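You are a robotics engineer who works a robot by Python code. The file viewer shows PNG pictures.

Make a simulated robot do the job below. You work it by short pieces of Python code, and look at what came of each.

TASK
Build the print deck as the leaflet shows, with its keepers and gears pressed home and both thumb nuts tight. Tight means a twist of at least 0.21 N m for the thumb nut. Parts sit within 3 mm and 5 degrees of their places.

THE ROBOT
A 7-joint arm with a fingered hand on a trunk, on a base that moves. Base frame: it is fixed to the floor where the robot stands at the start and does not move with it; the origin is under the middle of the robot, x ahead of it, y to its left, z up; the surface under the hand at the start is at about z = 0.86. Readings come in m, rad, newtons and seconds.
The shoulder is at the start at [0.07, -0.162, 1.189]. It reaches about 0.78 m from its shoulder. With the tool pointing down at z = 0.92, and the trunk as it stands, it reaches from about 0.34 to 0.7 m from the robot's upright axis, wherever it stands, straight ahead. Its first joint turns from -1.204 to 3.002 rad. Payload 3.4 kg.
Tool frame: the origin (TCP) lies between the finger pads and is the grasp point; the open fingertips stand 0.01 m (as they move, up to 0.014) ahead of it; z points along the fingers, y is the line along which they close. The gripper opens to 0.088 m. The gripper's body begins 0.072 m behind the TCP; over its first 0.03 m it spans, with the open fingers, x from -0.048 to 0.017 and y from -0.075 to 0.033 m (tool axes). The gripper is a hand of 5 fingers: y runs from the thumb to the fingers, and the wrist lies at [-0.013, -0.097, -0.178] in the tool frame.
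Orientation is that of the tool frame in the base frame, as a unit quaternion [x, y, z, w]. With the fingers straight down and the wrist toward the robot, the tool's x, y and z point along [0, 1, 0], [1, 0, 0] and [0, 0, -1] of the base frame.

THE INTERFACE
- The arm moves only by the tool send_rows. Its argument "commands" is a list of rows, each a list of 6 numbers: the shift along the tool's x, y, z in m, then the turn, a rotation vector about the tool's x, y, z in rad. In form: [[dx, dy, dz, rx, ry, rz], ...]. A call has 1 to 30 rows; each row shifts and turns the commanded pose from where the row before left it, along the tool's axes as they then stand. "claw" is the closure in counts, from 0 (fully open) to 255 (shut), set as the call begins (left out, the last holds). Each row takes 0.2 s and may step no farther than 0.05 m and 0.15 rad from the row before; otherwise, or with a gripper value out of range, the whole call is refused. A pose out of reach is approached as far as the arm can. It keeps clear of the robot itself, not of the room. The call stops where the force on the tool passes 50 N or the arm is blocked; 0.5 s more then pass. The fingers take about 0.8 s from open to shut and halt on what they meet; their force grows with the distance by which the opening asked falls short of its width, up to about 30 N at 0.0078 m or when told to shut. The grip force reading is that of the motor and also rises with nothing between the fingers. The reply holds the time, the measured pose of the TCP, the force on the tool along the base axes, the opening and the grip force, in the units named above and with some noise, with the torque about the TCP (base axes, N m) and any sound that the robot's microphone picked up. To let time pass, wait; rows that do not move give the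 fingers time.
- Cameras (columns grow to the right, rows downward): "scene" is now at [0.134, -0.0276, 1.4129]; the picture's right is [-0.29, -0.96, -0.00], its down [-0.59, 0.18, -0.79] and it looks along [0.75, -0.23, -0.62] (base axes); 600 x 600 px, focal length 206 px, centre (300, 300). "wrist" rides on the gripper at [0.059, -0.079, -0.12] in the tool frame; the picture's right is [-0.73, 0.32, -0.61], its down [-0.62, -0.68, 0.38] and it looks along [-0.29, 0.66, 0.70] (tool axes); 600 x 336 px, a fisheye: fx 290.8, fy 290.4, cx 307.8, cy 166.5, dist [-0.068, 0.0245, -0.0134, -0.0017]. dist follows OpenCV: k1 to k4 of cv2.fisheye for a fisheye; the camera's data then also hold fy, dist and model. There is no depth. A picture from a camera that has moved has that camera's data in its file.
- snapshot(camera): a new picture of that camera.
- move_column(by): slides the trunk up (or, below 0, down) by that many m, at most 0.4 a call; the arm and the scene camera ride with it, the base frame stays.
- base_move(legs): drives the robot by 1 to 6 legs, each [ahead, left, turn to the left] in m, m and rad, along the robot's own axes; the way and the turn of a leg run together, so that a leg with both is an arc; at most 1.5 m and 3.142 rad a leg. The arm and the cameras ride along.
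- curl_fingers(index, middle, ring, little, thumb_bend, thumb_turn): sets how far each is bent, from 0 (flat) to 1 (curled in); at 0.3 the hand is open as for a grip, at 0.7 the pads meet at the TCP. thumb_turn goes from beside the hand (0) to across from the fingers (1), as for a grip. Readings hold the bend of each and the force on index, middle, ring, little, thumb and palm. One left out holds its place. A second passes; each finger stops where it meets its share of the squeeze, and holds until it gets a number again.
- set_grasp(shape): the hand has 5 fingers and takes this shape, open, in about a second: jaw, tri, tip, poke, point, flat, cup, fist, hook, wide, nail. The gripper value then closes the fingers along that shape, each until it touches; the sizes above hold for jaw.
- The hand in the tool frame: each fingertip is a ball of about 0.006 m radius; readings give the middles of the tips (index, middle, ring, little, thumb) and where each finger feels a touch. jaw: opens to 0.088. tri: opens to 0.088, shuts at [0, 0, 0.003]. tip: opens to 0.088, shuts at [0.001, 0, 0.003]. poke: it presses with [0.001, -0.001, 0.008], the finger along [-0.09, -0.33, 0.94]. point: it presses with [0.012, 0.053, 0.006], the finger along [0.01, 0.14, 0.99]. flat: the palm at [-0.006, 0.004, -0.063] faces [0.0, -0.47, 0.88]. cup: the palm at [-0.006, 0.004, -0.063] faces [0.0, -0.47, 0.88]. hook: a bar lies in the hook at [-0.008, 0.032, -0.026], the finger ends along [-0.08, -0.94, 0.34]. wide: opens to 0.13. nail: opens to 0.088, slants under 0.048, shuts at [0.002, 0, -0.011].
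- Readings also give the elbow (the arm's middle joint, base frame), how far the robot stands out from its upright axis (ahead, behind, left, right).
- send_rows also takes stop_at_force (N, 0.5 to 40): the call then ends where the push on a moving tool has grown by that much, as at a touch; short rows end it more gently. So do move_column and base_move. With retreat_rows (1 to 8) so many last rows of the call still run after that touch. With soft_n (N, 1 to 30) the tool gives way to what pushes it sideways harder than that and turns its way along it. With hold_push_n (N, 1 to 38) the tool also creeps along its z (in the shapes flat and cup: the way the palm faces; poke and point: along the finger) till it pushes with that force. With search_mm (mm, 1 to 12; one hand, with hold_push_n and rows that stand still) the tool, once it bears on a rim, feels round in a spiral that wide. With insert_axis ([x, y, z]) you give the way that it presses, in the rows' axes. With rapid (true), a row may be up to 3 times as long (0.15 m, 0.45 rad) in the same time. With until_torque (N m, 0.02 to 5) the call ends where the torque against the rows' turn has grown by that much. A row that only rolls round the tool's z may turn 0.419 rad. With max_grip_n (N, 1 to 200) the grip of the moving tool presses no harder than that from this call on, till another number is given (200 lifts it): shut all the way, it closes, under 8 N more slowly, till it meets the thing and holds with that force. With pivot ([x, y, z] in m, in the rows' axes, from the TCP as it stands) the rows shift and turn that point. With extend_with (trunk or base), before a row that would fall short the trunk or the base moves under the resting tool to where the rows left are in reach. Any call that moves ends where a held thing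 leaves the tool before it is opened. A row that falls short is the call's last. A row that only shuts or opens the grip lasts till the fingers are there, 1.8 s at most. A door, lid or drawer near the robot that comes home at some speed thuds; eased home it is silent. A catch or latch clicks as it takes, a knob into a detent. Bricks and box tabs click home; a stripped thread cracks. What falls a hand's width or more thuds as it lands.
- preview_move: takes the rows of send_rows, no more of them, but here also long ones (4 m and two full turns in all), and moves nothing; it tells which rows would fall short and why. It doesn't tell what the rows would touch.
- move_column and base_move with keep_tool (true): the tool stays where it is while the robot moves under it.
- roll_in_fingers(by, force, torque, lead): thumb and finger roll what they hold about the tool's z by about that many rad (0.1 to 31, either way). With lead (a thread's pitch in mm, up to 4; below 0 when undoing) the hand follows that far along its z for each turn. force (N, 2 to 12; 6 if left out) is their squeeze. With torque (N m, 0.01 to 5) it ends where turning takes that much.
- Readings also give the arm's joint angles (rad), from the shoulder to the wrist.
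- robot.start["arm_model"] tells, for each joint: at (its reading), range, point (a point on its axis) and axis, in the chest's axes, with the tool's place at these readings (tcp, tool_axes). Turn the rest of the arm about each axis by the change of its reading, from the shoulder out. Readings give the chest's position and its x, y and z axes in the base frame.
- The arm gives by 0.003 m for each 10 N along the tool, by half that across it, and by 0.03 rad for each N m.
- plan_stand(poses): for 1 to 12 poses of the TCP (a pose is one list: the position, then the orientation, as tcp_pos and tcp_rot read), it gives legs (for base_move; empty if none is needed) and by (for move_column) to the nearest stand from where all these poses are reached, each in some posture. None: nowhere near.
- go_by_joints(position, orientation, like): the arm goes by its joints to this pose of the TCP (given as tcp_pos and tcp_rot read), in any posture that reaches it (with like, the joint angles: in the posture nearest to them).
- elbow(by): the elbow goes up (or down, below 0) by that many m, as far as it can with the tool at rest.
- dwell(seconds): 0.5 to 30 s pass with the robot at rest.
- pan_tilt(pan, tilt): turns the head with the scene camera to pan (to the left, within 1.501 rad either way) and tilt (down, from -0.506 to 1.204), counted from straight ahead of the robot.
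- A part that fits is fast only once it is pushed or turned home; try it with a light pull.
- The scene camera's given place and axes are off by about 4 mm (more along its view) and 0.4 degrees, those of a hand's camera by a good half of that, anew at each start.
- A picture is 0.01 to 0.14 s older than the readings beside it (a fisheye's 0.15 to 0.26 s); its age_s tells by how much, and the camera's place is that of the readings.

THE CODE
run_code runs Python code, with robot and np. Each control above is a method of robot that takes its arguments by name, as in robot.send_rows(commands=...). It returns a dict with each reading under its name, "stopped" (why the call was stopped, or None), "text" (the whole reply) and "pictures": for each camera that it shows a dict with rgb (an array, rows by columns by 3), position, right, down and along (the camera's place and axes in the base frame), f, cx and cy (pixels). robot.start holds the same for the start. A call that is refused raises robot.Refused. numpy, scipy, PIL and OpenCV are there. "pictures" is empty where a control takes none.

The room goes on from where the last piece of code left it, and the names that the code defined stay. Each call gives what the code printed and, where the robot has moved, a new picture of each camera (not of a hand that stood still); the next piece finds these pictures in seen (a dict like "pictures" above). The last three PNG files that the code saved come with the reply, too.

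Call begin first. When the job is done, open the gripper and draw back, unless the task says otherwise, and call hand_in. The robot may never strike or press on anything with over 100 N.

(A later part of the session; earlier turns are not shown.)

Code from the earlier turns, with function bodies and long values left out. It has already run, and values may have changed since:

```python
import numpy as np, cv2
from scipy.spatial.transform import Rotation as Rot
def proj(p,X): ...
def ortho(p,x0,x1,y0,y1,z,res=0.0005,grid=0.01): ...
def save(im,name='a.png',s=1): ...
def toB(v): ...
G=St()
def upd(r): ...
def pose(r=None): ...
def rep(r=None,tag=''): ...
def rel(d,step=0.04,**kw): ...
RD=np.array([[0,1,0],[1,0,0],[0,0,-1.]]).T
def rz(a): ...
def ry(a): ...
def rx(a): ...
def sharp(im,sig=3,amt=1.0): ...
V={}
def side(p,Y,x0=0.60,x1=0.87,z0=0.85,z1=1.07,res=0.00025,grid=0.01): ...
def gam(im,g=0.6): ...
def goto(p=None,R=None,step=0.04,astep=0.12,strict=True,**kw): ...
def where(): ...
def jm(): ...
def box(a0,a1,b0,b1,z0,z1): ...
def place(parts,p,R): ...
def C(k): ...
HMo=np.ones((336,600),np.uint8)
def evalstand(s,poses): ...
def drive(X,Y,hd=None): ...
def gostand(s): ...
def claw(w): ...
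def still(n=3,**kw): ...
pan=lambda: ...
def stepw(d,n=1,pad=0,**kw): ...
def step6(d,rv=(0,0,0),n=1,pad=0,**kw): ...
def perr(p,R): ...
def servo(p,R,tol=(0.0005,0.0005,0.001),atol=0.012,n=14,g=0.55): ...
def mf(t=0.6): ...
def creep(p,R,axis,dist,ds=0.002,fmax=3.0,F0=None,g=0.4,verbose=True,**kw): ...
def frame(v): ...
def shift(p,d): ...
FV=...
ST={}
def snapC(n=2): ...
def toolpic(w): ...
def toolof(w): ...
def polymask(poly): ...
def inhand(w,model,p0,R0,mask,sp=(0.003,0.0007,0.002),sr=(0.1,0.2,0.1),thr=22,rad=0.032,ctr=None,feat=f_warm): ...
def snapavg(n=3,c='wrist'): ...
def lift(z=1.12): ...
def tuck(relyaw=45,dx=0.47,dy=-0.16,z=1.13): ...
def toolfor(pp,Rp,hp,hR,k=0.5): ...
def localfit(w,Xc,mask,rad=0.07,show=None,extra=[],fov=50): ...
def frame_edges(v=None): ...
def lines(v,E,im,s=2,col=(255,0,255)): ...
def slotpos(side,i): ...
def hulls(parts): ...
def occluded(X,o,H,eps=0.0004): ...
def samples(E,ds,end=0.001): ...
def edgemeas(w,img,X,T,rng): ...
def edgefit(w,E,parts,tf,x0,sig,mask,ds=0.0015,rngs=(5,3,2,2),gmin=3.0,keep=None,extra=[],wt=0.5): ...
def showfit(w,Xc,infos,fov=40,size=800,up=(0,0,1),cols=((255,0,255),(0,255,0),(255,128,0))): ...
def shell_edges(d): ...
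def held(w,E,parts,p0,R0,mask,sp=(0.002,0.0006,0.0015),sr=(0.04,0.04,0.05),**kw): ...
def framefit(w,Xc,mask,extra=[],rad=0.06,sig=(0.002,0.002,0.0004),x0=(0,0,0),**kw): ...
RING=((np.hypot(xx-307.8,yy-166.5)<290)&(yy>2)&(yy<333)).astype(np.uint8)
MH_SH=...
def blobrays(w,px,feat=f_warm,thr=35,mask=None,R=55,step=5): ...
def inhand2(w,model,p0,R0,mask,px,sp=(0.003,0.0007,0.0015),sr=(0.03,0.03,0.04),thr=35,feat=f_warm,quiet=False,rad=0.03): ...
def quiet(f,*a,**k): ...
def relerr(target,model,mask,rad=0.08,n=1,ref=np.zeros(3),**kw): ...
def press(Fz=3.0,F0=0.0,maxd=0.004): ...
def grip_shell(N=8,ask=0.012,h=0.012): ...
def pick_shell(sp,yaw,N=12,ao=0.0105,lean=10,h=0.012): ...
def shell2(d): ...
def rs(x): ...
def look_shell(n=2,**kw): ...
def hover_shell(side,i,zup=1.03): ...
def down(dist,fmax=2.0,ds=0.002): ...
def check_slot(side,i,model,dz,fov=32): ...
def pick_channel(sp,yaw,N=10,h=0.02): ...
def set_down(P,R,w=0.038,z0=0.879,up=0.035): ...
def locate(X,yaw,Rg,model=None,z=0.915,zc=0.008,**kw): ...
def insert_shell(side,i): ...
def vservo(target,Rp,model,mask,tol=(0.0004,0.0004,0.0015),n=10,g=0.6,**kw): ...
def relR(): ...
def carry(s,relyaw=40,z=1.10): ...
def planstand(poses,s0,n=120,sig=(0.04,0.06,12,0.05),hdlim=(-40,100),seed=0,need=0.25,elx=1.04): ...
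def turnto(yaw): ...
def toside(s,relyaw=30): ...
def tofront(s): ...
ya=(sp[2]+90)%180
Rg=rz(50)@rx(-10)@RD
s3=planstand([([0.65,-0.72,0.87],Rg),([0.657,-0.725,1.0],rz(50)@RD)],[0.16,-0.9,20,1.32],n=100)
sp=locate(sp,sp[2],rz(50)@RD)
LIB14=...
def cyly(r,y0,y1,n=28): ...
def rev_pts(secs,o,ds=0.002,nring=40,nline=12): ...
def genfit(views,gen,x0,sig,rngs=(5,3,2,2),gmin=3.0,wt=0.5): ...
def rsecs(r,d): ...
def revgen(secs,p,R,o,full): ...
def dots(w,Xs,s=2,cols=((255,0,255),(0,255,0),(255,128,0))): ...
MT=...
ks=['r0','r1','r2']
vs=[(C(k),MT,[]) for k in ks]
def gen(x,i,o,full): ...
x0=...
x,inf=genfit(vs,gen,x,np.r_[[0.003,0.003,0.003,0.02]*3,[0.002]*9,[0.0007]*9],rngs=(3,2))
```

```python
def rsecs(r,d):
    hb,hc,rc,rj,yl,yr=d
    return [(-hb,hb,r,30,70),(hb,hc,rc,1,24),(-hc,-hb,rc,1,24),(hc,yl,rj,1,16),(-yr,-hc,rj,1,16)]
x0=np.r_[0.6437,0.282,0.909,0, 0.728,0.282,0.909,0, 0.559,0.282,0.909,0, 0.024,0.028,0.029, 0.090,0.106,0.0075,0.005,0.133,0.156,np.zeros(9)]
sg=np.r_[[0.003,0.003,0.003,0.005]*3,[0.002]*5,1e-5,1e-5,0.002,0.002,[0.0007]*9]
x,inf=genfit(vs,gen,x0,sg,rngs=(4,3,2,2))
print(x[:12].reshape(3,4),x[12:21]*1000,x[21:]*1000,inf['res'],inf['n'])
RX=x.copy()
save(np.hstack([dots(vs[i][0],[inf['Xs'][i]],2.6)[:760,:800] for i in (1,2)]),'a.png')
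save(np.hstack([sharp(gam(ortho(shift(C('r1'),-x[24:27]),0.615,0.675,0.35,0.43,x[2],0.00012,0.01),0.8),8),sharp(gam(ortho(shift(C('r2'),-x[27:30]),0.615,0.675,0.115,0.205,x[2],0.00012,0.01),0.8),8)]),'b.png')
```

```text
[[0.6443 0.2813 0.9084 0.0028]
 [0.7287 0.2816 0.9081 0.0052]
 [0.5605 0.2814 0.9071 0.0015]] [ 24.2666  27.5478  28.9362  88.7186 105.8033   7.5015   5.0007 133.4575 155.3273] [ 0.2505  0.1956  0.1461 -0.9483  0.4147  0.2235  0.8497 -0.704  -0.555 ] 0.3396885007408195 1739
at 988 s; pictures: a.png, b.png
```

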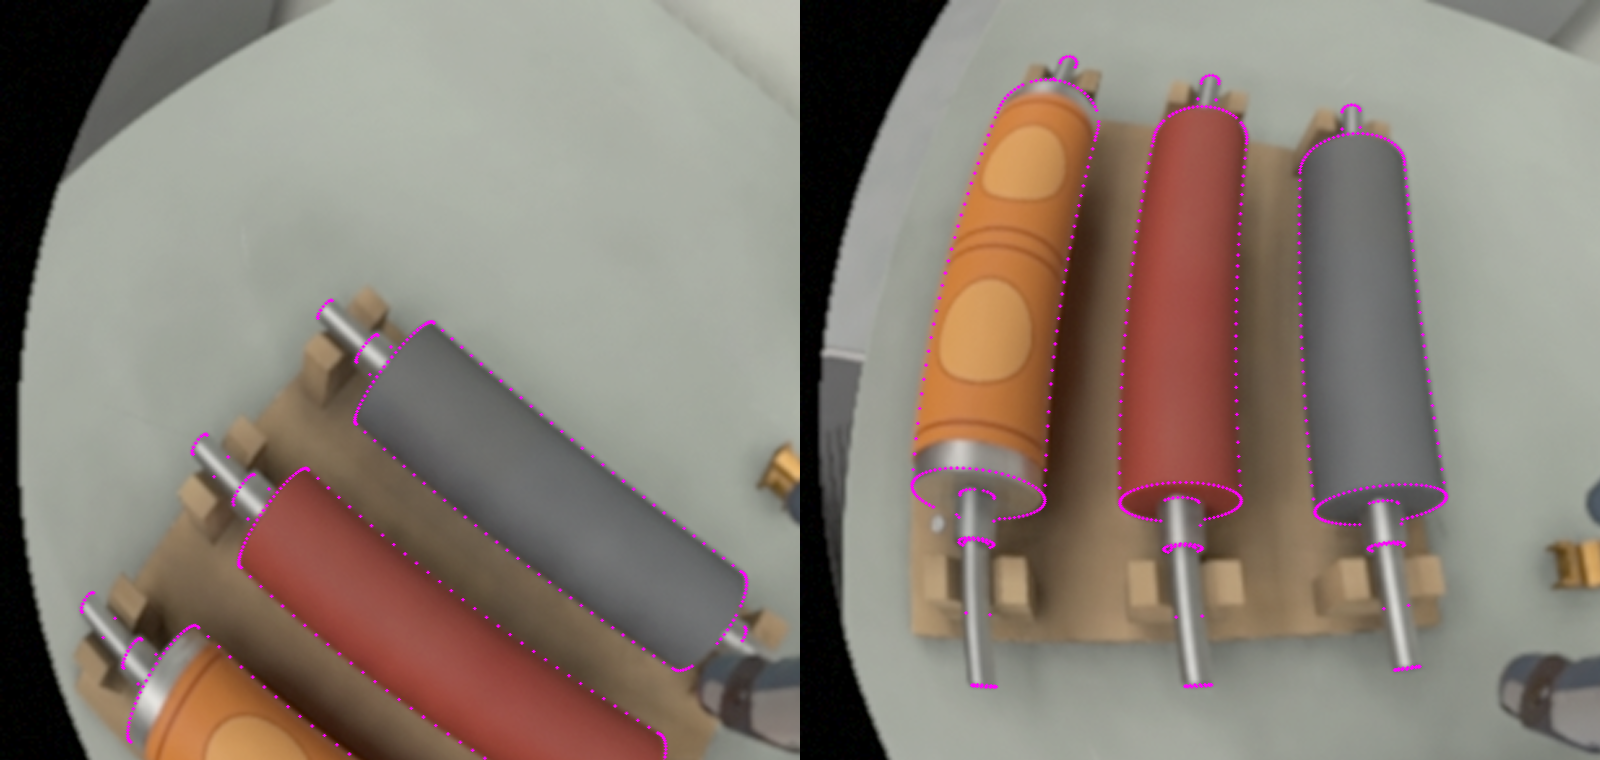

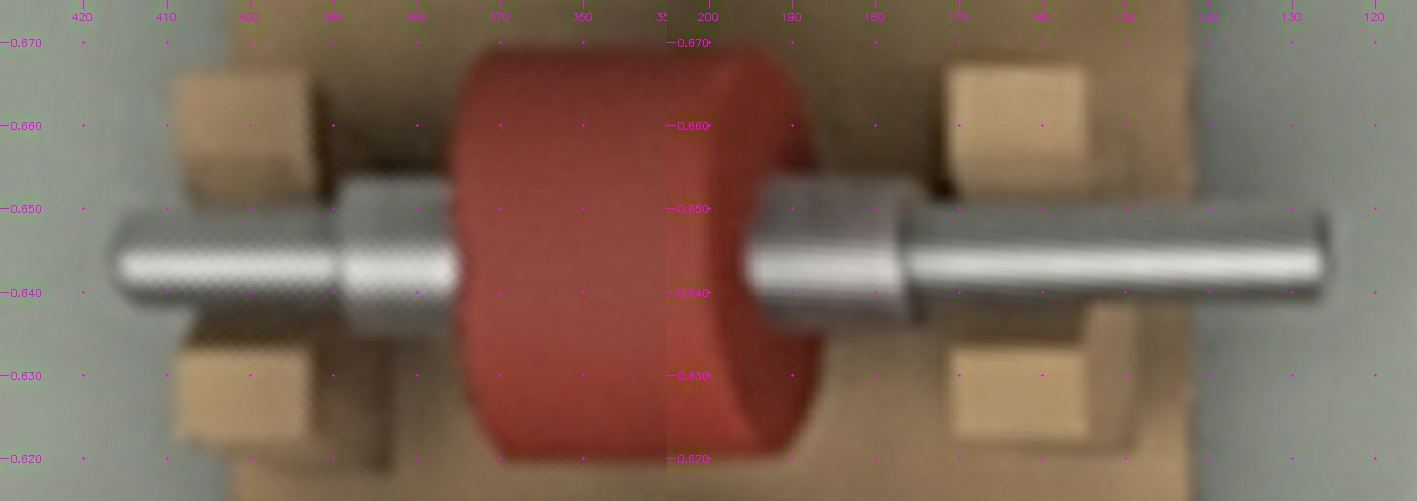

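```python
RDIM=np.array([0.0886,0.106,0.009,0.006,0.1335,0.1555])
RL={'red':(np.array([0.6443,0.2813,0.9084]),0.0243,0),'grey':(np.array([0.7287,0.2816,0.9082]),0.0276,1),'orange':(np.array([0.5605,0.2814,0.9082]),0.029,2)}
def fitroller(w,p0,R0,r,mask,sig=(0.002,0.002,0.001,0.01,0.01),**kw):
    def tf(x): return p0+x[:3],Rot.from_rotvec([x[3],0,x[4]]).as_matrix()@R0
    x,inf=genfit([(w,mask,[])],lambda x,i,o,full:revgen(rsecs(r,RDIM),*tf(x),o,full),np.zeros(5),sig,**kw)
    print('roller shift',np.round(x[:3]*1000,1),'deg',np.round(np.degrees(x[3:]),2),'sd',np.round(inf['sd'][:3]*1000,2),'res %.2f n %d'%(inf['res'],inf['n']))
    G.rinf=inf; return tf(x)
MJ=polymask([(308,152),(335,134),(382,105),(420,100),(600,130),(600,336),(440,336),(410,262),(345,294),(300,322),(250,328),(245,295),(275,272),(305,258),(328,220),(330,200),(312,170)])&RING
P,r_,i_=RL['red']
sr=planstand([(P,RD),(P+[0,0,0.19],RD)],[0.06,0.55,-12,1.32],n=60)
SF=planstand([([0.6755,-0.088,0.925],RD),([0.763,-0.088,0.995],ry(6)@RD),([0.72,-0.088,1.10],RD)],[0.12,0.2,-12,1.34],n=80)
carry(sr,relyaw=10); upd(robot.set_grasp(shape='jaw')); still(4,claw=claw(2*r_+0.016))
goto(P+[0,0,0.16],RD); goto(P+[0,0,0.06],RD); jm()
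w=snapC(2); p,R=fitroller(w,P,np.eye(3),r_,MJ); save(dots(w,G.rinf['Xs']),'a.png')
```

```text
stand [  0.069   0.614 -17.536   1.329] margin 0.58 elbowX 0.30
stand [  0.142   0.227 -10.21    1.364] margin 0.61 elbowX 0.43
q [ 1.511  1.004 -1.67   2.098  0.894 -1.107  1.093] margin 0.31 stand [  0.067   0.616 -18.392   1.331]
q [ 1.244  0.487 -1.642  1.009  1.196 -0.606  0.386] margin 0.61 stand [  0.067   0.616 -18.392   1.333]
roller shift [-0.2  1.6 -0.8] deg [0.05 0.14] sd [0.15 0.15 0.3 ] res 0.31 n 149
at 1006 s; pictures: scene, wrist, a.png
```

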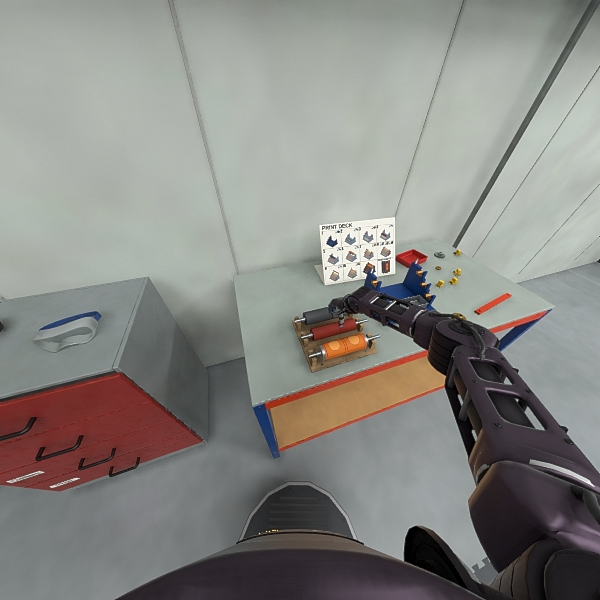

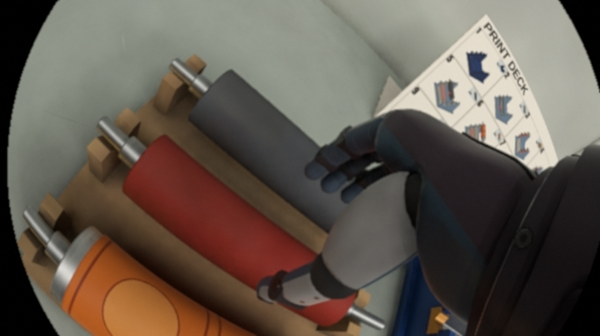

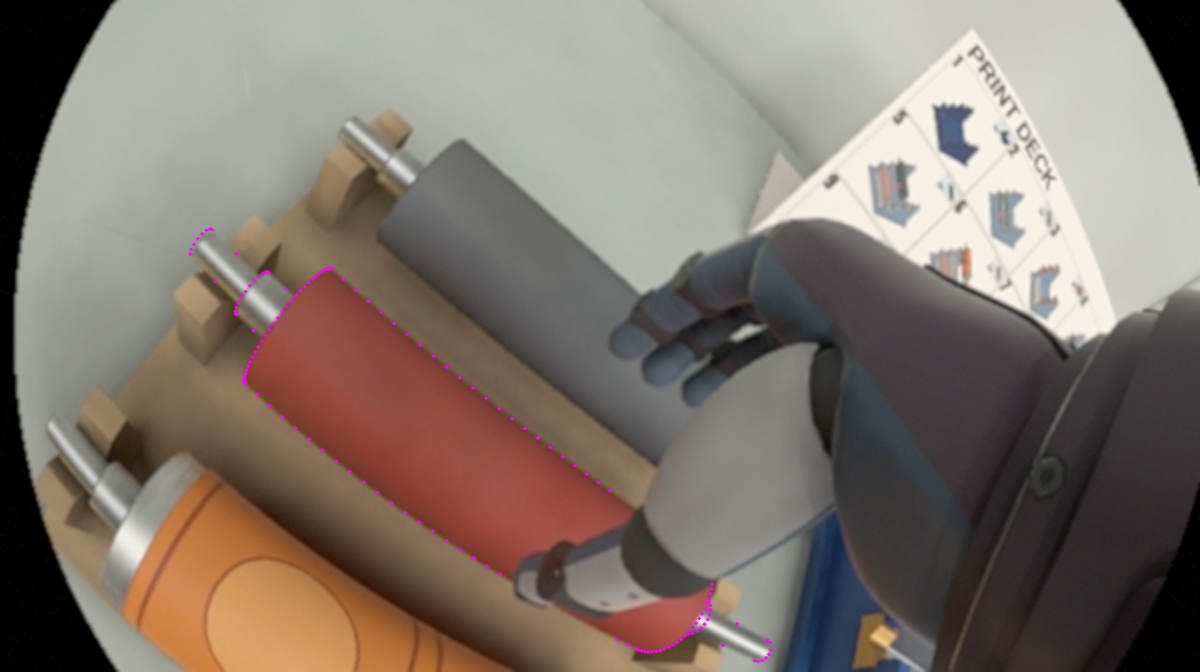

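```python
def pick_roller(p,r_,pitch=0,dz=-0.0025,N=25):
    Rg=ry(pitch)@RD; T=p+[0,0,dz]-Rg@np.array([0.0,0,0.003])
    servo(T+[0,0,0.035],Rg,tol=(.001,.001,.003),n=5)
    G.F0=mf(); s,F=creep(T+[0,0,0.035],Rg,[0,0,-1],0.035,ds=0.006,fmax=2,verbose=1,g=0.25,F0=G.F0)
    assert s>0.033
    r=still(8,claw=255,max_grip_n=N); r=still(3); rep(); print(r['fingertips'])
    tp,tR=pose(); G.hp0,G.hR0=tR.T@(p-tp),tR.T
    rel([0,0,0.008],step=0.002); print(mf(1.0)-G.F0); rep()
pick_roller(p,r_)
upd(robot.dwell(seconds=3)); rep()
MR=polymask([(300,160),(335,134),(382,105),(420,100),(600,130),(600,336),(440,336),(410,262),(345,294),(315,302),(280,300),(260,285),(262,262),(290,258),(315,250),(328,215),(318,195)])&RING
def look_roller(r_,n=2,**kw):
    w=snapC(n); G.hp,G.hR=None,None
    tp,tR=toolof(w); p,R=fitroller(w,tp+tR@G.hp0,tR@G.hR0,r_,MR,sig=(0.001,0.002,0.002,0.03,0.02),**kw)
    G.hp,G.hR=tR.T@(p-tp),tR.T@R; G.hp0,G.hR0=G.hp,G.hR
    print('  in hand',np.round(G.hp*1000,1),'axis',np.round(G.hR[:,1],3)); G.im=dots(w,G.rinf['Xs']); return w
look_roller(r_); save(G.im,'a.png')
```

```text
d [ -0.9  -1.9 -34.8] F [-0.3 -0.1 -0.7]
 t=1018 p [0.6433 0.2811 0.908 ] F [ 0.9  0.3 -0.8] T [-0.01 -0.    0.11] w 0.0382 ff [13.2, 7.6, 3.4, 0.0, 23.8, 0.0] stop: None 
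[[0.0049, 0.0283, 0.0032], [-0.0092, 0.0288, 0.0031], [-0.0236, 0.0304, -0.0001], [-0.0362, 0.0302, -0.0103], [0.0005, -0.0275, 0.0031]]
[-0.0991 -0.2896 -9.4   ]
 t=1021 p [0.6433 0.2838 0.9142] F [ 0.2 -0.5 -8.7] T [ 0.01 -0.01 -0.02] w 0.0377 ff [13.8, 7.7, 2.9, 0.1, 24.2, 0.0] stop: None 
 t=1024 p [0.6433 0.2838 0.9142] F [ 0.3 -0.1 -9.4] T [ 0.01 -0.02  0.02] w 0.0374 ff [13.4, 8.1, 3.4, 0.0, 24.8, 0.0] stop: None 
roller shift [-0.3 -0.7 -0.5] deg [-1.02 -0.39] sd [0.13 0.13 0.22] res 0.27 n 118
  in hand [1.  0.5 1. ] axis [1.    0.011 0.019]
at 1025 s; pictures: scene, wrist, a.png
```

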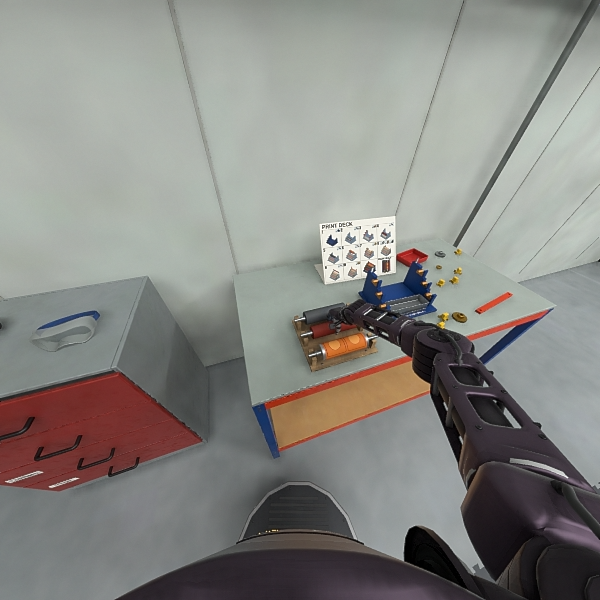

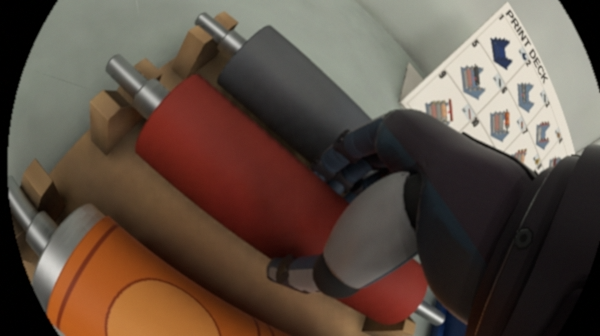

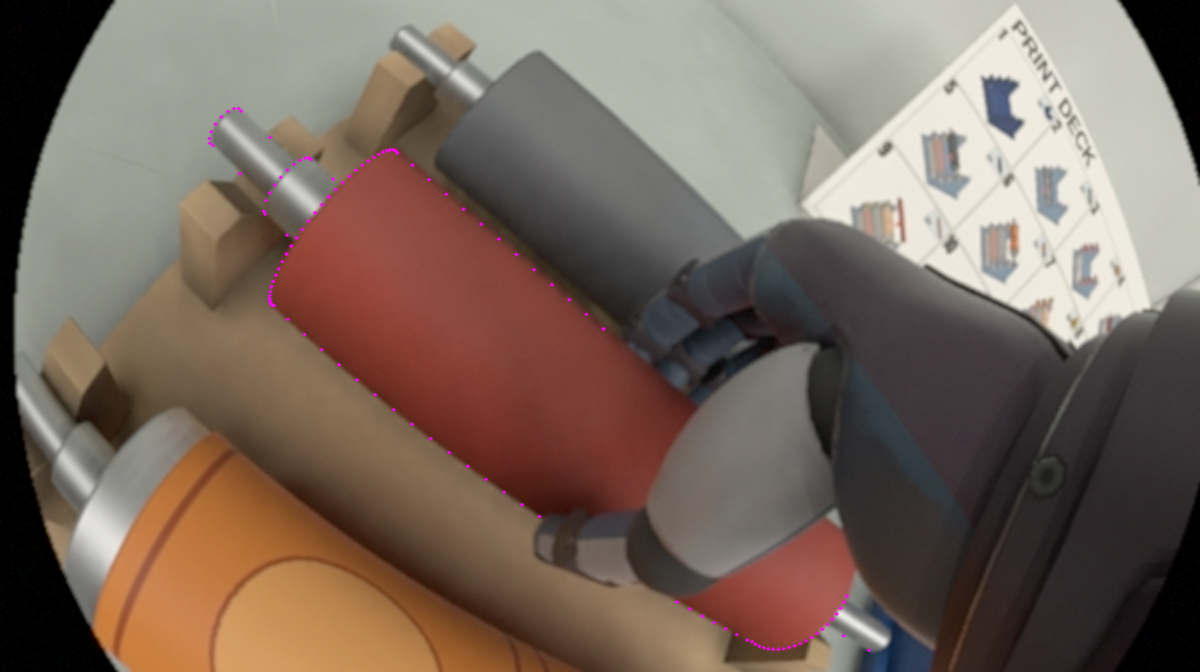

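```python
def rollerpose(side_err=False):
    tp,tR=pose(); return tp+tR@G.hp,tR@G.hR
def level(R,yaw=0.2):
    a=R@G.hR[:,1]; b=rz(yaw)@np.array([0,1.,0]); v=np.cross(a,b); return Rot.from_rotvec(v).as_matrix()@R
def shift_stand(s):
    """drive with the hand low in front of the plates; the trunk follows under the resting tool"""
    drive(s[0],s[1],s[2]); z0=where()[3]
    if abs(s[3]-z0)>0.01: upd(robot.move_column(by=float(s[3]-z0),keep_tool=True))
rel([0,0,0.05],step=0.012); look_roller(r_); rep()
goto([0.60,0.28,1.02],step=0.02); look_roller(r_); rep(); jm()
drive(0.10,0.235); rep(); look_roller(r_); jm()
```

```text
roller shift [-0.2  0.2  0.6] deg [-0.12 -1.04] sd [0.14 0.15 0.23] res 0.39 n 116
  in hand [1.2 0.3 0.4] axis [0.999 0.03  0.021]
 t=1027 p [0.6437 0.283  0.9655] F [ 0.1  0.3 -9.6] T [-0.    0.01  0.02] w 0.0374 ff [13.3, 7.2, 3.4, 0.0, 23.9, 0.0] stop: None 
roller shift [-0.1 -0.1 -0.2] deg [-0.03  0.03] sd [0.14 0.14 0.25] res 0.36 n 119
  in hand [1.2 0.2 0.6] axis [0.999 0.029 0.022]
 t=1029 p [0.5986 0.2792 1.0179] F [-0.1 -0.  -9.5] T [-0.01  0.01  0.06] w 0.0373 ff [13.3, 7.1, 3.4, 0.0, 23.6, 0.1] stop: None 
q [ 1.332  0.703 -1.662  1.428  1.038 -0.74   0.639] margin 0.67 stand [  0.067   0.616 -18.392   1.334]
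 t=1032 p [ 0.6279 -0.1007  1.0183] F [-0.8 -0.3 -9. ] T [ 0.04 -0.03  0.02] w 0.0374 ff [13.9, 7.1, 2.4, 0.0, 23.4, 0.0] stop: None 
roller shift [-0.2  0.1  0.1] deg [ 1.13 -0.04] sd [0.15 0.14 0.22] res 0.24 n 114
  in hand [1.2 0.  0.5] axis [1.    0.03  0.002]
q [ 1.333  0.703 -1.662  1.428  1.04  -0.742  0.639] margin 0.67 stand [  0.1     0.237 -18.85    1.333]
at 1032 s; pictures: scene, wrist
```

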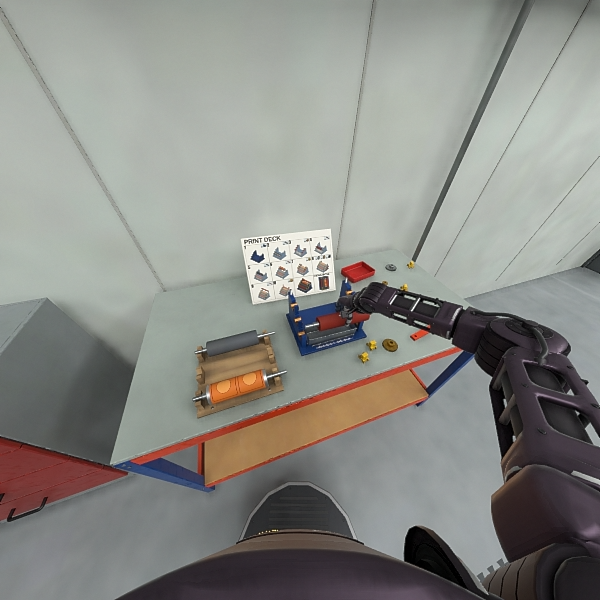

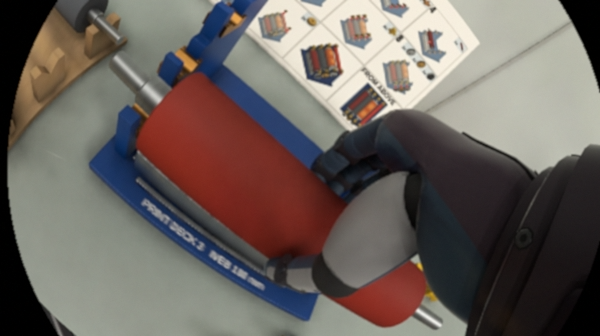

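```python
def roller_target(i): return (slotpos('L',i)+slotpos('R',i))/2+[0,0,-0.016]
def place_roller(r_,i,pitch=0):
    Tg=roller_target(i); R=level(ry(pitch)@RD)
    goto(np.r_[(Tg-R@G.hp)[:2],max(pose()[0][2],Tg[2]+0.07)],R,step=0.02)
    goto(Tg+[0,0,0.03]-R@G.hp,R,step=0.012); jm()
    for k in range(5):
        w=look_roller(r_,1); tp,tR=toolof(w); p=tp+tR@G.hp; Rr=tR@G.hR
        ex=place([cyly(s[2],s[0],s[1]) for s in rsecs(r_,RDIM)],p,Rr)+G.placed
        dx,inf=framefit(w,slotpos('L',i),MR,extra=ex,rad=0.09,sig=(0.0015,0.0015,0.0006))
        e=Tg+dx+[0,0,0.03]-p; a=np.cross(Rr[:,1],rz(0.2)@[0,1.,0]); print('  err',np.round(e*1000,1),np.round(np.degrees(a),2))
        if abs(e[0])<0.001 and abs(e[1])<0.0008 and np.linalg.norm(a)<0.012: break
        step6(e*[0.7,0.7,0.5],a*0.6,n=2)
    save(dots(w,[G.rinf['Xs'][0],inf['X']]),'a.png')
    z0=pose()[0][2]+e[2]; F1=mf()
    for k in range(14):
        left=0.03-(z0-pose()[0][2])
        step6([0,0,-(0.005 if left>0.008 else 0.0015)],n=2); F=mf(0.5); print('  left %.1f'%((0.03-(z0-pose()[0][2]))*1000),np.round(F,1),np.round(toB(G.last['torque']),2))
        if F[2]>-1.5 or np.linalg.norm(F[:2])>6: break
G.placed=[]
place_roller(r_,0)
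```

```text
q [ 1.206  0.457 -1.623  0.977  1.197 -0.579  0.333] margin 0.58 stand [  0.1     0.237 -18.85    1.333]
roller shift [ 0.  -0.3 -0.8] deg [-0.66  1.84] sd [0.18 0.15 0.24] res 0.40 n 100
  in hand [0.9 0.1 1.3] axis [ 1.    -0.002  0.013]
frame shift [-1.02 -0.21  0.58] sd [0.19 0.15 0.26] res 0.52 n 313
  err [-0.9 -0.4  3.1] [ 0.61  0.   -2.08]
roller shift [-0.2  0.3  0.5] deg [-0.11 -1.49] sd [0.15 0.15 0.23] res 0.43 n 116
  in hand [ 1.3 -0.1  0.8] axis [1.    0.024 0.015]
frame shift [-1.94  0.18  0.31] sd [0.18 0.14 0.24] res 0.45 n 309
  err [-1.3 -0.3  1.3] [0.51 0.   0.91]
roller shift [0.  0.1 0. ] deg [ 0.03 -0.11] sd [0.15 0.15 0.23] res 0.36 n 117
  in hand [ 1.3 -0.1  0.8] axis [1.    0.025 0.015]
frame shift [-1.42  0.19  1.07] sd [0.19 0.15 0.26] res 0.51 n 309
  err [-0.8 -0.  -0.2] [0.32 0.   0.47]
  left 26.1 [-0.1  0.1 -9.3] [ 0.02  0.03 -0.01]
  left 19.8 [-0.2  0.1 -9. ] [0.05 0.01 0.02]
  left 14.1 [-0.1 -0.1 -9.1] [ 0.03  0.01 -0.01]
  left 11.2 [-0.1 -0.1 -9.2] [-0.01  0.02  0.  ]
  left 6.2 [ 0.1 -0.4 -9.8] [-0.    0.01  0.02]
  left 5.6 [-0.5  0.2 -9.2] [-0.04 -0.03 -0.03]
  left 5.0 [ 0.2 -0.3 -7.1] [-0.04 -0.01 -0.06]
  left 4.7 [ 1.  -0.2 -4.1] [-0.    0.03 -0.05]
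  left 2.5 [ 2.  -0.5 -1.3] [-0.05  0.   -0.06]
at 1049 s; pictures: scene, wrist, a.png
```

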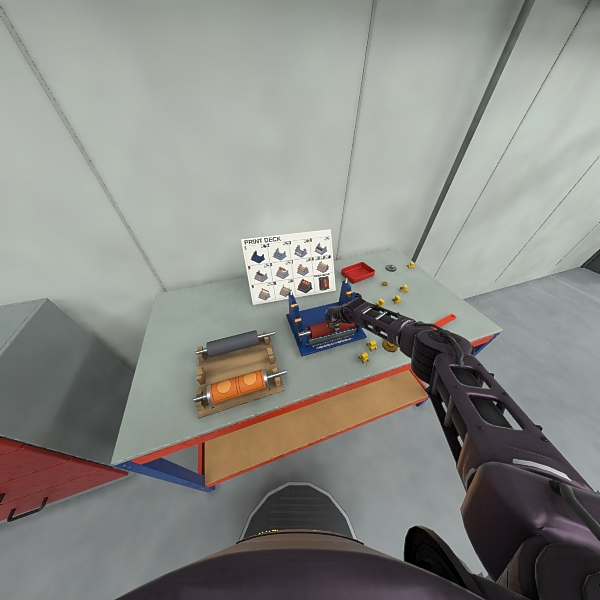

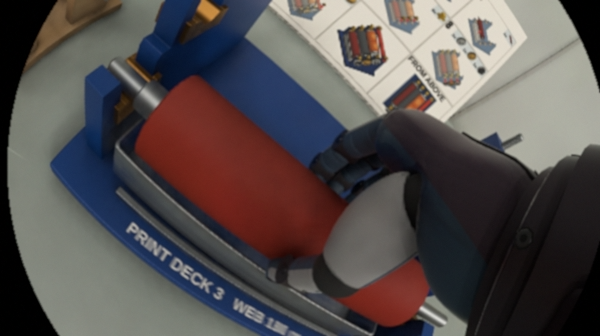

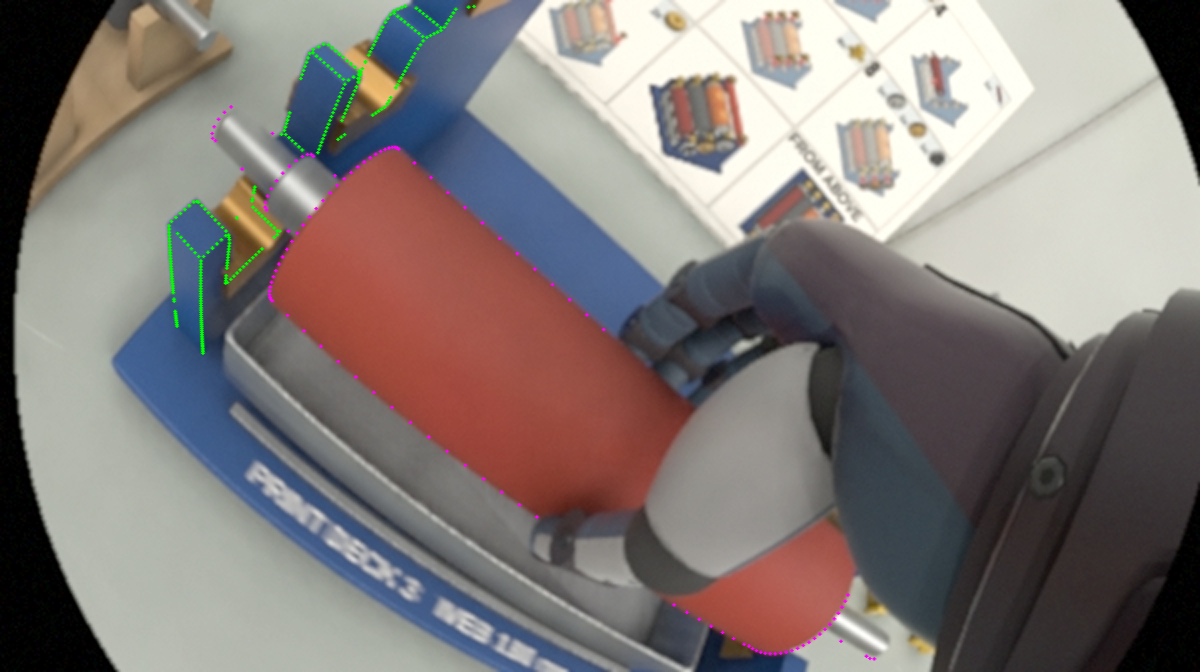

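```python
rep(); print(G.last['text'].split('fingertips')[1][:600])
for k in range(4):
    F=mf(0.5); step6([np.clip(F[0]*0.0004,-.001,.001),0,-0.0007 if F[2]<0 else 0]); print(np.round(F,1),pose()[0],G.last['finger forces'])
w=look_roller(r_,2); tp,tR=toolof(w)
dx,inf=framefit(w,slotpos('L',0),MR,extra=place([cyly(s[2],s[0],s[1]) for s in rsecs(r_,RDIM)],tp+tR@G.hp,tR@G.hR),rad=0.09,sig=(0.0015,0.0015,0.0006))
print((tp+tR@G.hp-dx-roller_target(0))*1000)
save(showfit(w,slotpos('L',0)+[0,-0.008,-0.012],[],28,700),'a.png')
```

```text
t=1049 p [ 0.674  -0.0888  0.9287] F [ 1.6  0.3 -0.8] T [-0.05  0.   -0.06] w 0.0368 ff [14.6, 7.5, 3.5, 0.1, 23.4, 0.0] stop: None 
: [[0.0044, 0.0281, 0.0046], [-0.0094, 0.0282, 0.0027], [-0.0246, 0.0277, -0.0002], [-0.0362, 0.0302, -0.0103], [0.0002, -0.0276, 0.0031]]
touch: [[0.005, 0.0248, 0.0033], [-0.0084, 0.0248, 0.0028], [-0.0246, 0.0251, -0.0008], -, [0.0, -0.0251, 0.0026]]
joint angles: [1.157, 0.408, -1.621, 0.867, 1.227, -0.527, 0.286]
elbow: [0.2796, -0.2231, 1.2158]
trunk travel left (down, up): [-0.82, 0.12]
robot x, y, heading: [0.1733, 0.1897, -0.669]
stands out: [0.709, 0.261, 0.261, 0.323]
chest position: [0.172, 0.1869, 1.3357]
chest axes: [[0.7859, -0.6184, -0.0018], [0.6184, 0.7859, 0.0014], [0.0006, 
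[ 1.9 -0.5 -0.9] [ 0.6742 -0.089   0.9285] [14.2, 7.4, 3.3, 0.1, 23.9, 0.0]
[ 0.4 -0.1  2.3] [ 0.6742 -0.089   0.9285] [14.2, 7.3, 3.4, 0.0, 24.0, 0.0]
[ 0.  -0.5  2.4] [ 0.6742 -0.089   0.9285] [14.2, 7.3, 3.4, 0.0, 24.1, 0.0]
[ 0.5 -0.5  2.1] [ 0.6744 -0.0889  0.9284] [13.7, 7.2, 3.4, 0.0, 24.9, 0.1]
roller shift [-0.6 -0.3  1.1] deg [-0.76  0.08] sd [0.15 0.15 0.24] res 0.35 n 112
  in hand [ 1.1 -0.7 -0.3] axis [0.999 0.024 0.028]
frame shift [-1.3   0.25  0.86] sd [0.19 0.17 0.25] res 0.34 n 241
[0.1872 0.1835 2.6444]
at 1053 s; pictures: scene, wrist, a.png
```

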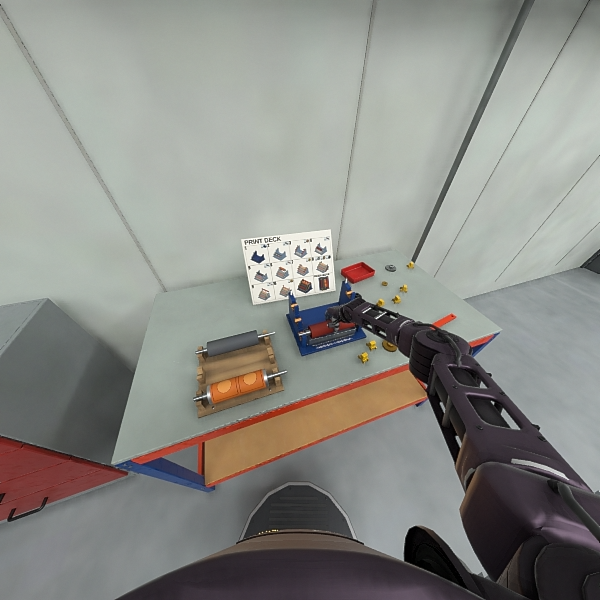

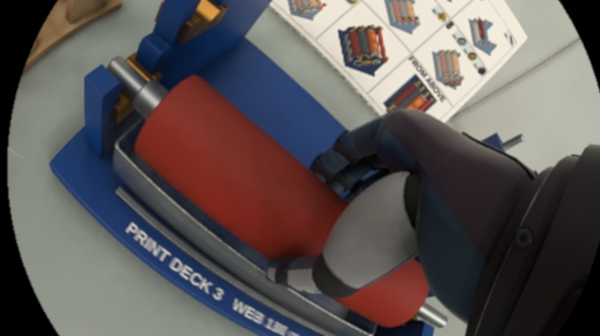

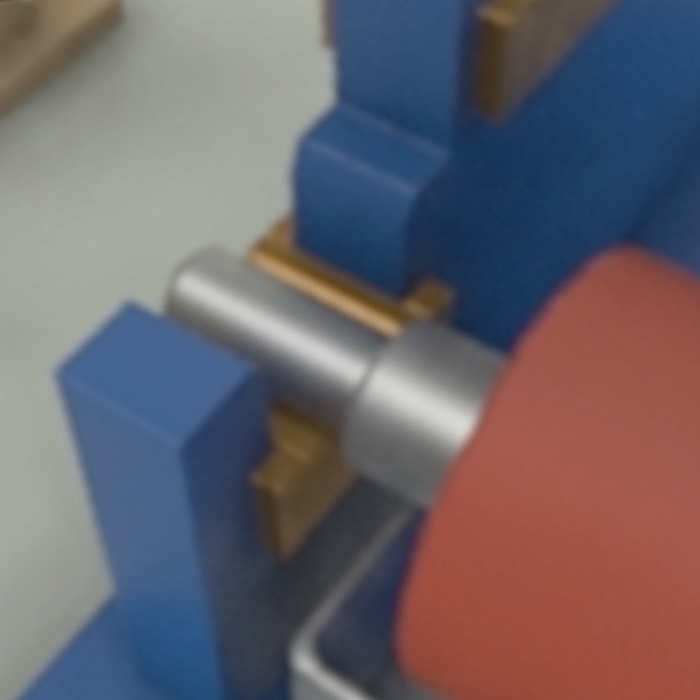

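```python
step6([0,0,0.0006]); still(6,claw=claw(2*r_+0.014)); rep()
rel([0,0,0.06],step=0.015)
def check_roller(r_,i):
    Tg=roller_target(i); ws=[]; ims=[]
    goto([Tg[0]+0.0,-0.09,Tg[2]+0.11],RD)
    for nm,p,R in (('a',[Tg[0]-0.01,-0.10,Tg[2]+0.10],RD),('b',[Tg[0]-0.01,-0.23,max(1.06,Tg[2]+0.10)],rz(0)@RD)):
        goto(np.r_[pose()[0][:2],p[2]]); goto(p,R); w=snapC(3)
        ex=place([cyly(s[2],s[0],s[1]) for s in rsecs(r_,RDIM)],Tg,np.eye(3))+G.placed
        dx,inf=framefit(w,Tg,MJ,extra=ex,rad=0.2,sig=(0.0015,0.0015,0.0008)); w=shift(w,-dx); ws.append(w)
    def tf(x): return Tg+x[:3],Rot.from_rotvec([x[3],0,x[4]]).as_matrix()@rz(0.2)
    x,inf=genfit([(w,MJ,frame(FV)+G.placed) for w in ws],lambda x,i,o,full:revgen(rsecs(r_,RDIM),*tf(x),o,full),np.zeros(5),(0.002,0.002,0.003,0.02,0.02))
    print('roller - target mm',np.round(x[:3]*1000,1),'deg',np.round(np.degrees(x[3:]),2),'res %.2f'%inf['res'])
    save(np.hstack([showfit(ws[0],slotpos('L',i)+[0,-0.008,-0.012],[],20,550,up=(1,0,0)),showfit(ws[1],slotpos('R',i)+[0,0.0,-0.012],[],22,550,up=(1,0,0))]),'a.png')
    return tf(x)
RPOSE={}; RPOSE[0]=check_roller(r_,0)
```

```text
t=1056 p [ 0.674  -0.0894  0.9306] F [ 0.1  1.3 -0.1] T [ 0.03 -0.01  0.  ] w 0.0629 ff [0.0, 0.0, 0.0, 0.0, 0.0, 0.0] stop: None 
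frame shift [-2.71 -1.33 -0.15] sd [0.11 0.08 0.17] res 0.39 n 672
frame shift [ 0.04 -0.14  0.34] sd [0.1  0.06 0.2 ] res 0.46 n 931
roller - target mm [-0.5 -2.   5.3] deg [-0.21  0.1 ] res 0.47
at 1062 s; pictures: scene, wrist, a.png
```

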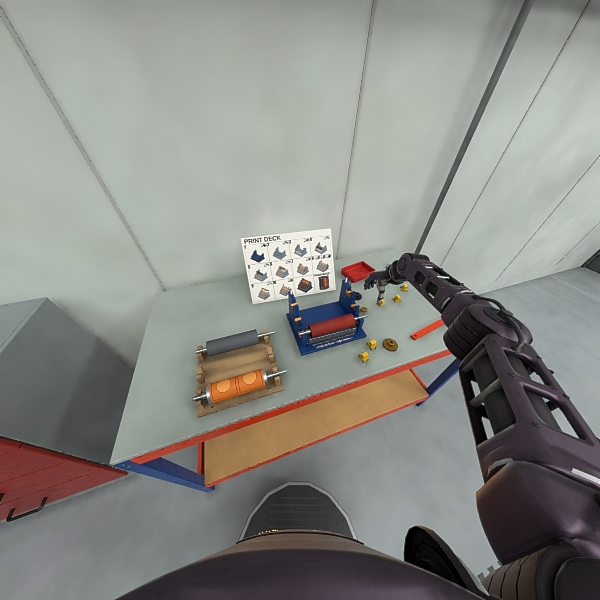

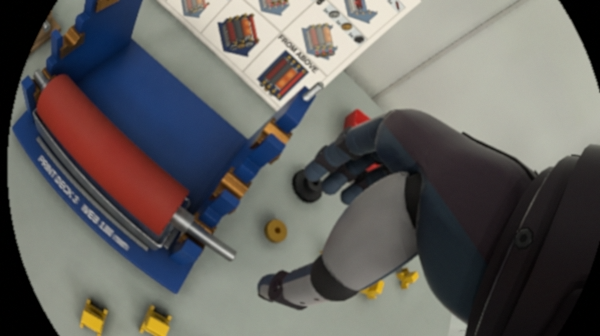

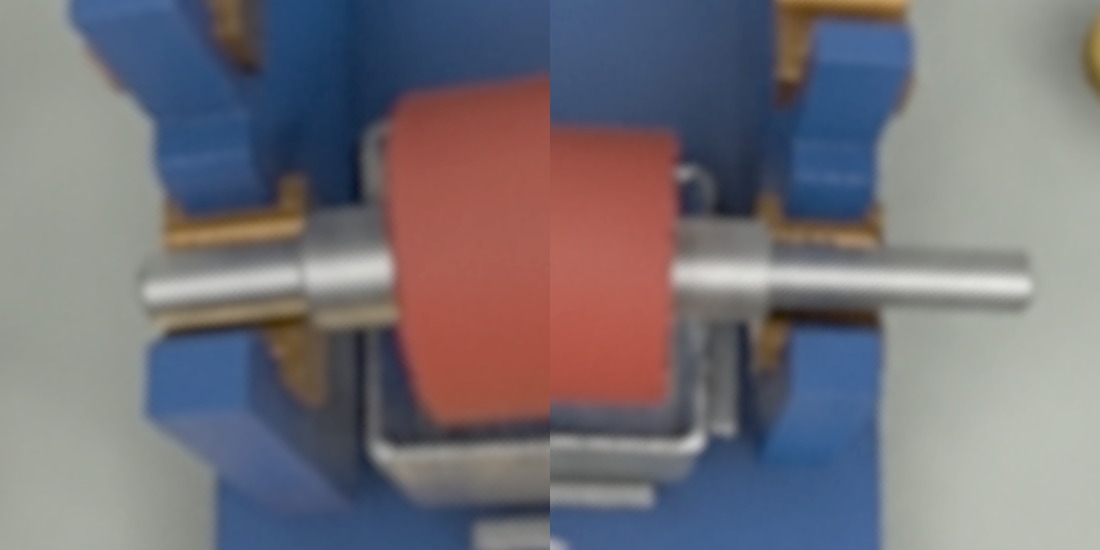

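```python
upd(robot.set_grasp(shape='tip')); still(5,claw=240)
Rv=rz(90)@ry(-20)@RD; Pv=np.array([0.725,-0.275,0.95])
sv=planstand([(Pv,Rv),(Pv+[0,0,0.14],Rv)],[0.18,-0.35,30,1.33],n=100)
carry(sv,45); goto(Pv+[0,0,0.14],Rv); jm(); goto(Pv,Rv,stop_at_force=5); jm()
V['j1']=snapavg(4); w=C('j1')
ex=place([cyly(s[2],s[0],s[1]) for s in rsecs(r_,RDIM)],*RPOSE[0])
dx,inf=framefit(w,slotpos('R',0),MH_SH,extra=ex,rad=0.09,sig=(0.0015,0.0015,0.0008)); w=shift(w,-dx)
save(np.hstack([sharp(gam(side(w,-0.2191,0.65,0.705,0.895,0.96,0.0001,0.005),0.7),8),sharp(gam(side(w,-0.2445,0.65,0.705,0.895,0.96,0.0001,0.005),0.7),8)]),'a.png')
```

```text
stand [ 0.175 -0.384 44.097  1.297] margin 0.65 elbowX 0.58
q [ 1.473  1.04  -1.496  1.906  1.456 -0.944  0.103] margin 0.47 stand [ 0.174 -0.383 44.633  1.295]
q [ 1.145  1.496 -1.365  1.794  2.279 -0.578 -0.984] margin 0.58 stand [ 0.174 -0.383 44.633  1.295]
q [ 0.721  1.309 -1.278  1.553  2.697 -0.442 -1.616] margin 0.17 stand [ 0.174 -0.383 44.633  1.296]
frame shift [-0.62  1.2   0.58] sd [0.09 0.55 0.28] res 0.62 n 214
at 1085 s; pictures: scene, wrist, a.png
```

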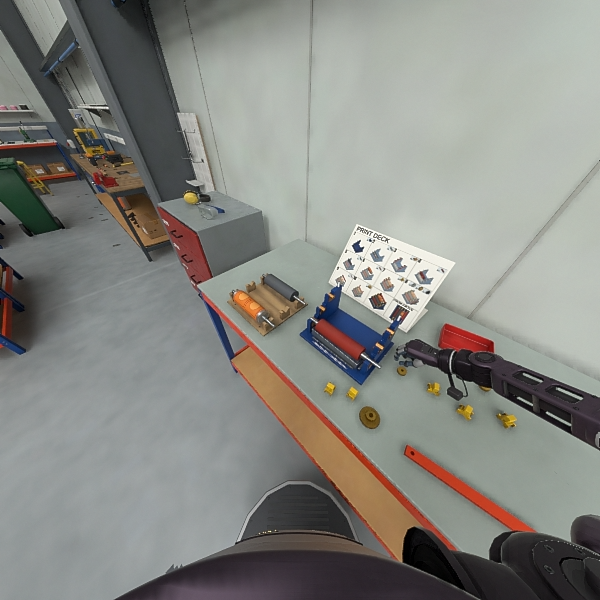

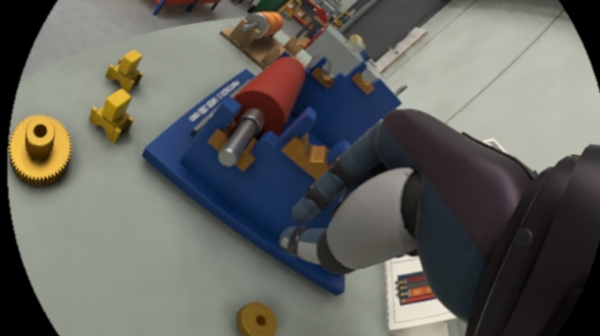

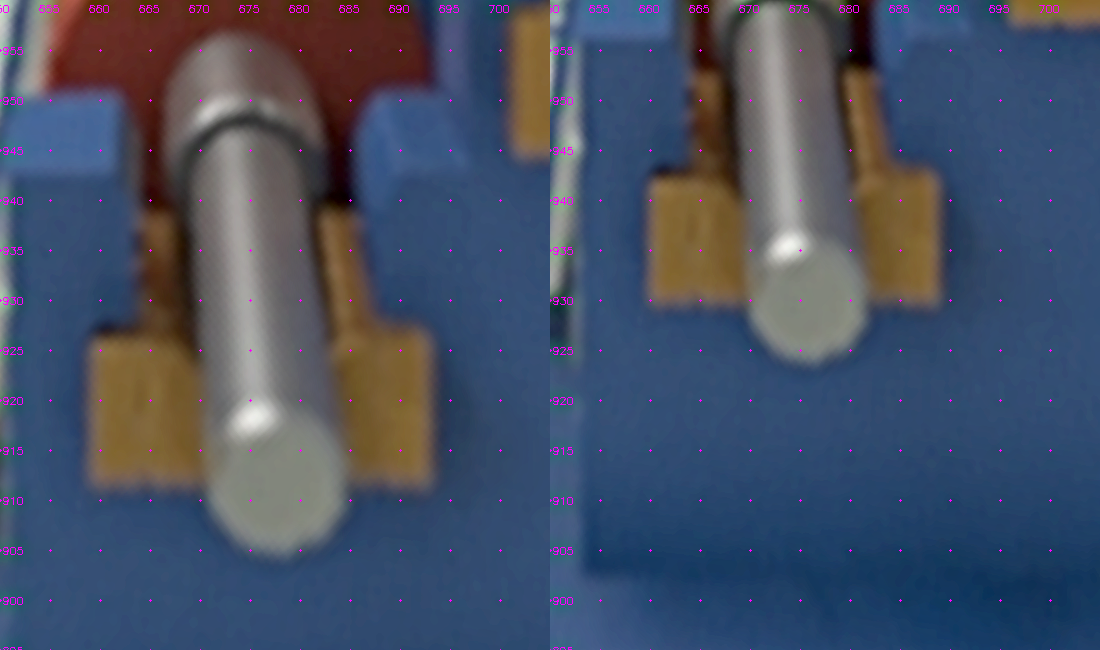

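```python
def pangen(L,W,H,t,p,R,full):
    a,b=L/2,W/2; X=[];T=[]
    def seg(A,B,n):
        s=np.linspace(0.1,0.9,n); A=np.array(A,float);B=np.array(B,float); X.append(A+np.outer(s,B-A)); T.append(np.tile((B-A)/np.linalg.norm(B-A),(n,1)))
    for (aa,bb,z) in ((a,b,H),(a-t,b-t,H),(a,b,0)):
        for s in (1,-1): seg((-aa,s*bb,z),(aa,s*bb,z),30); seg((s*aa,-bb,z),(s*aa,bb,z),12)
    parts=[box(-a,a,b-t,b,0,H),box(-a,a,-b,-b+t,0,H),box(a-t,a,-b,b,0,H),box(-a,-a+t,-b,b,0,H),box(-a,a,-b,b,0,t)]
    return np.vstack(X)@R.T+p,np.vstack(T)@R.T,(place(parts,p,R) if full else None)
vs=[(C(k),HMo,[]) for k in ('p1','p2')]
x,inf=genfit(vs,lambda x,i,o,full:pangen(*x[:4],np.r_[x[4:6],0.86]+x[7+3*i:10+3*i],rz(18.6+np.degrees(x[6])),full),np.r_[0.199,0.057,0.034,0.002,0.8248,-0.6862,0,np.zeros(6)],np.r_[0.003,0.003,0.003,0.0005,0.003,0.003,0.02,[0.0006]*6],rngs=(4,3,2,1.5))
print(x[:4]*1000,x[4:7],x[7:]*1000,inf['res'],inf['sd'][:4]*1000); PD=x[:4].copy()
a=dots(vs[1][0],[inf['Xs'][1]],2)[300:,150:750]
ws=[]
for k in ('pan2','pan3','pan4'):
    w=C(k); dx,i2=framefit(w,np.array([0.72,-0.088,0.95]),HMo,extra=place(pan(),np.array([0.675,-0.0875,0.878]),rz(90)),rad=0.3,sig=(0.0015,0.0015,0.0008)); ws.append((shift(w,-dx),HMo,frame(FV)[1:]))
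x,inf=genfit(ws,lambda x,i,o,full:pangen(*PD,x[:3],Rot.from_rotvec(x[3:]).as_matrix()@rz(89),full),np.r_[0.675,-0.0875,0.878,0,0,0],np.r_[0.003,0.003,0.004,0.03,0.05,0.03],rngs=(4,3,2,1.5))
print('pan pose',x[:3],np.degrees(x[3:]),inf['res'],inf['sd']*1000)
save(np.hstack([a,dots(ws[2][0],[inf['Xs'][2]],2)[250:622,50:650]]),'a.png')
# height of the base's top: the lettering, compared between views
best=[]
def reg(k):
    w=C(k); dx,_=quiet(framefit,w,np.array([0.72,-0.088,0.95]),HMo,rad=0.3,sig=(0.0015,0.0015,0.0008)); return shift(w,-dx)
wl=[reg(k) for k in ('k1','k3','f5','f2','pan1')]
for z in np.arange(0.870,0.884,0.001):
    I=[cv2.GaussianBlur(ortho(w,0.624,0.638,-0.09,-0.015,z,0.0003,0)[...,0].astype(np.float32),(0,0),2) for w in wl]; I=[(i-i.mean())/i.std() for i in I]
    best.append((round(z,3),round(float(np.mean([(I[a]*I[b]).mean() for a in range(5) for b in range(a)])),3)))
print(best)
```

```text
[197.8521  56.9298  30.4329   0.1156] [ 0.8247 -0.6864 -0.0019] [-0.9059  0.5676 -0.0142  0.9024 -0.5767  0.4374] 0.1979514153810971 [0.4646 0.2042 0.4619 0.1046]
frame shift [-1.01  0.26  0.39] sd [0.12 0.1  0.22] res 0.38 n 696
frame shift [-0.36 -0.35  0.1 ] sd [0.13 0.15 0.26] res 0.27 n 709
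frame shift [-1.1  -0.91 -0.05] sd [0.07 0.06 0.15] res 0.32 n 1180
pan pose [ 0.6725 -0.0865  0.8854] [-2.0803  1.0267 -0.1777] 0.45179423334064583 [0.1442 0.1361 0.403  8.9814 4.1336 2.6381]
[(np.float64(0.87), 0.299), (np.float64(0.871), 0.38), (np.float64(0.872), 0.498), (np.float64(0.873), 0.661), (np.float64(0.874), 0.824), (np.float64(0.875), 0.92), (np.float64(0.876), 0.921), (np.float64(0.877), 0.833), (np.float64(0.878), 0.692), (np.float64(0.879), 0.548), (np.float64(0.88), 0.43), (np.float64(0.881), 0.328), (np.float64(0.882), 0.232), (np.float64(0.883), 0.137), (np.float64(0.884), 0.035)]
at 1085 s; pictures: a.png
```

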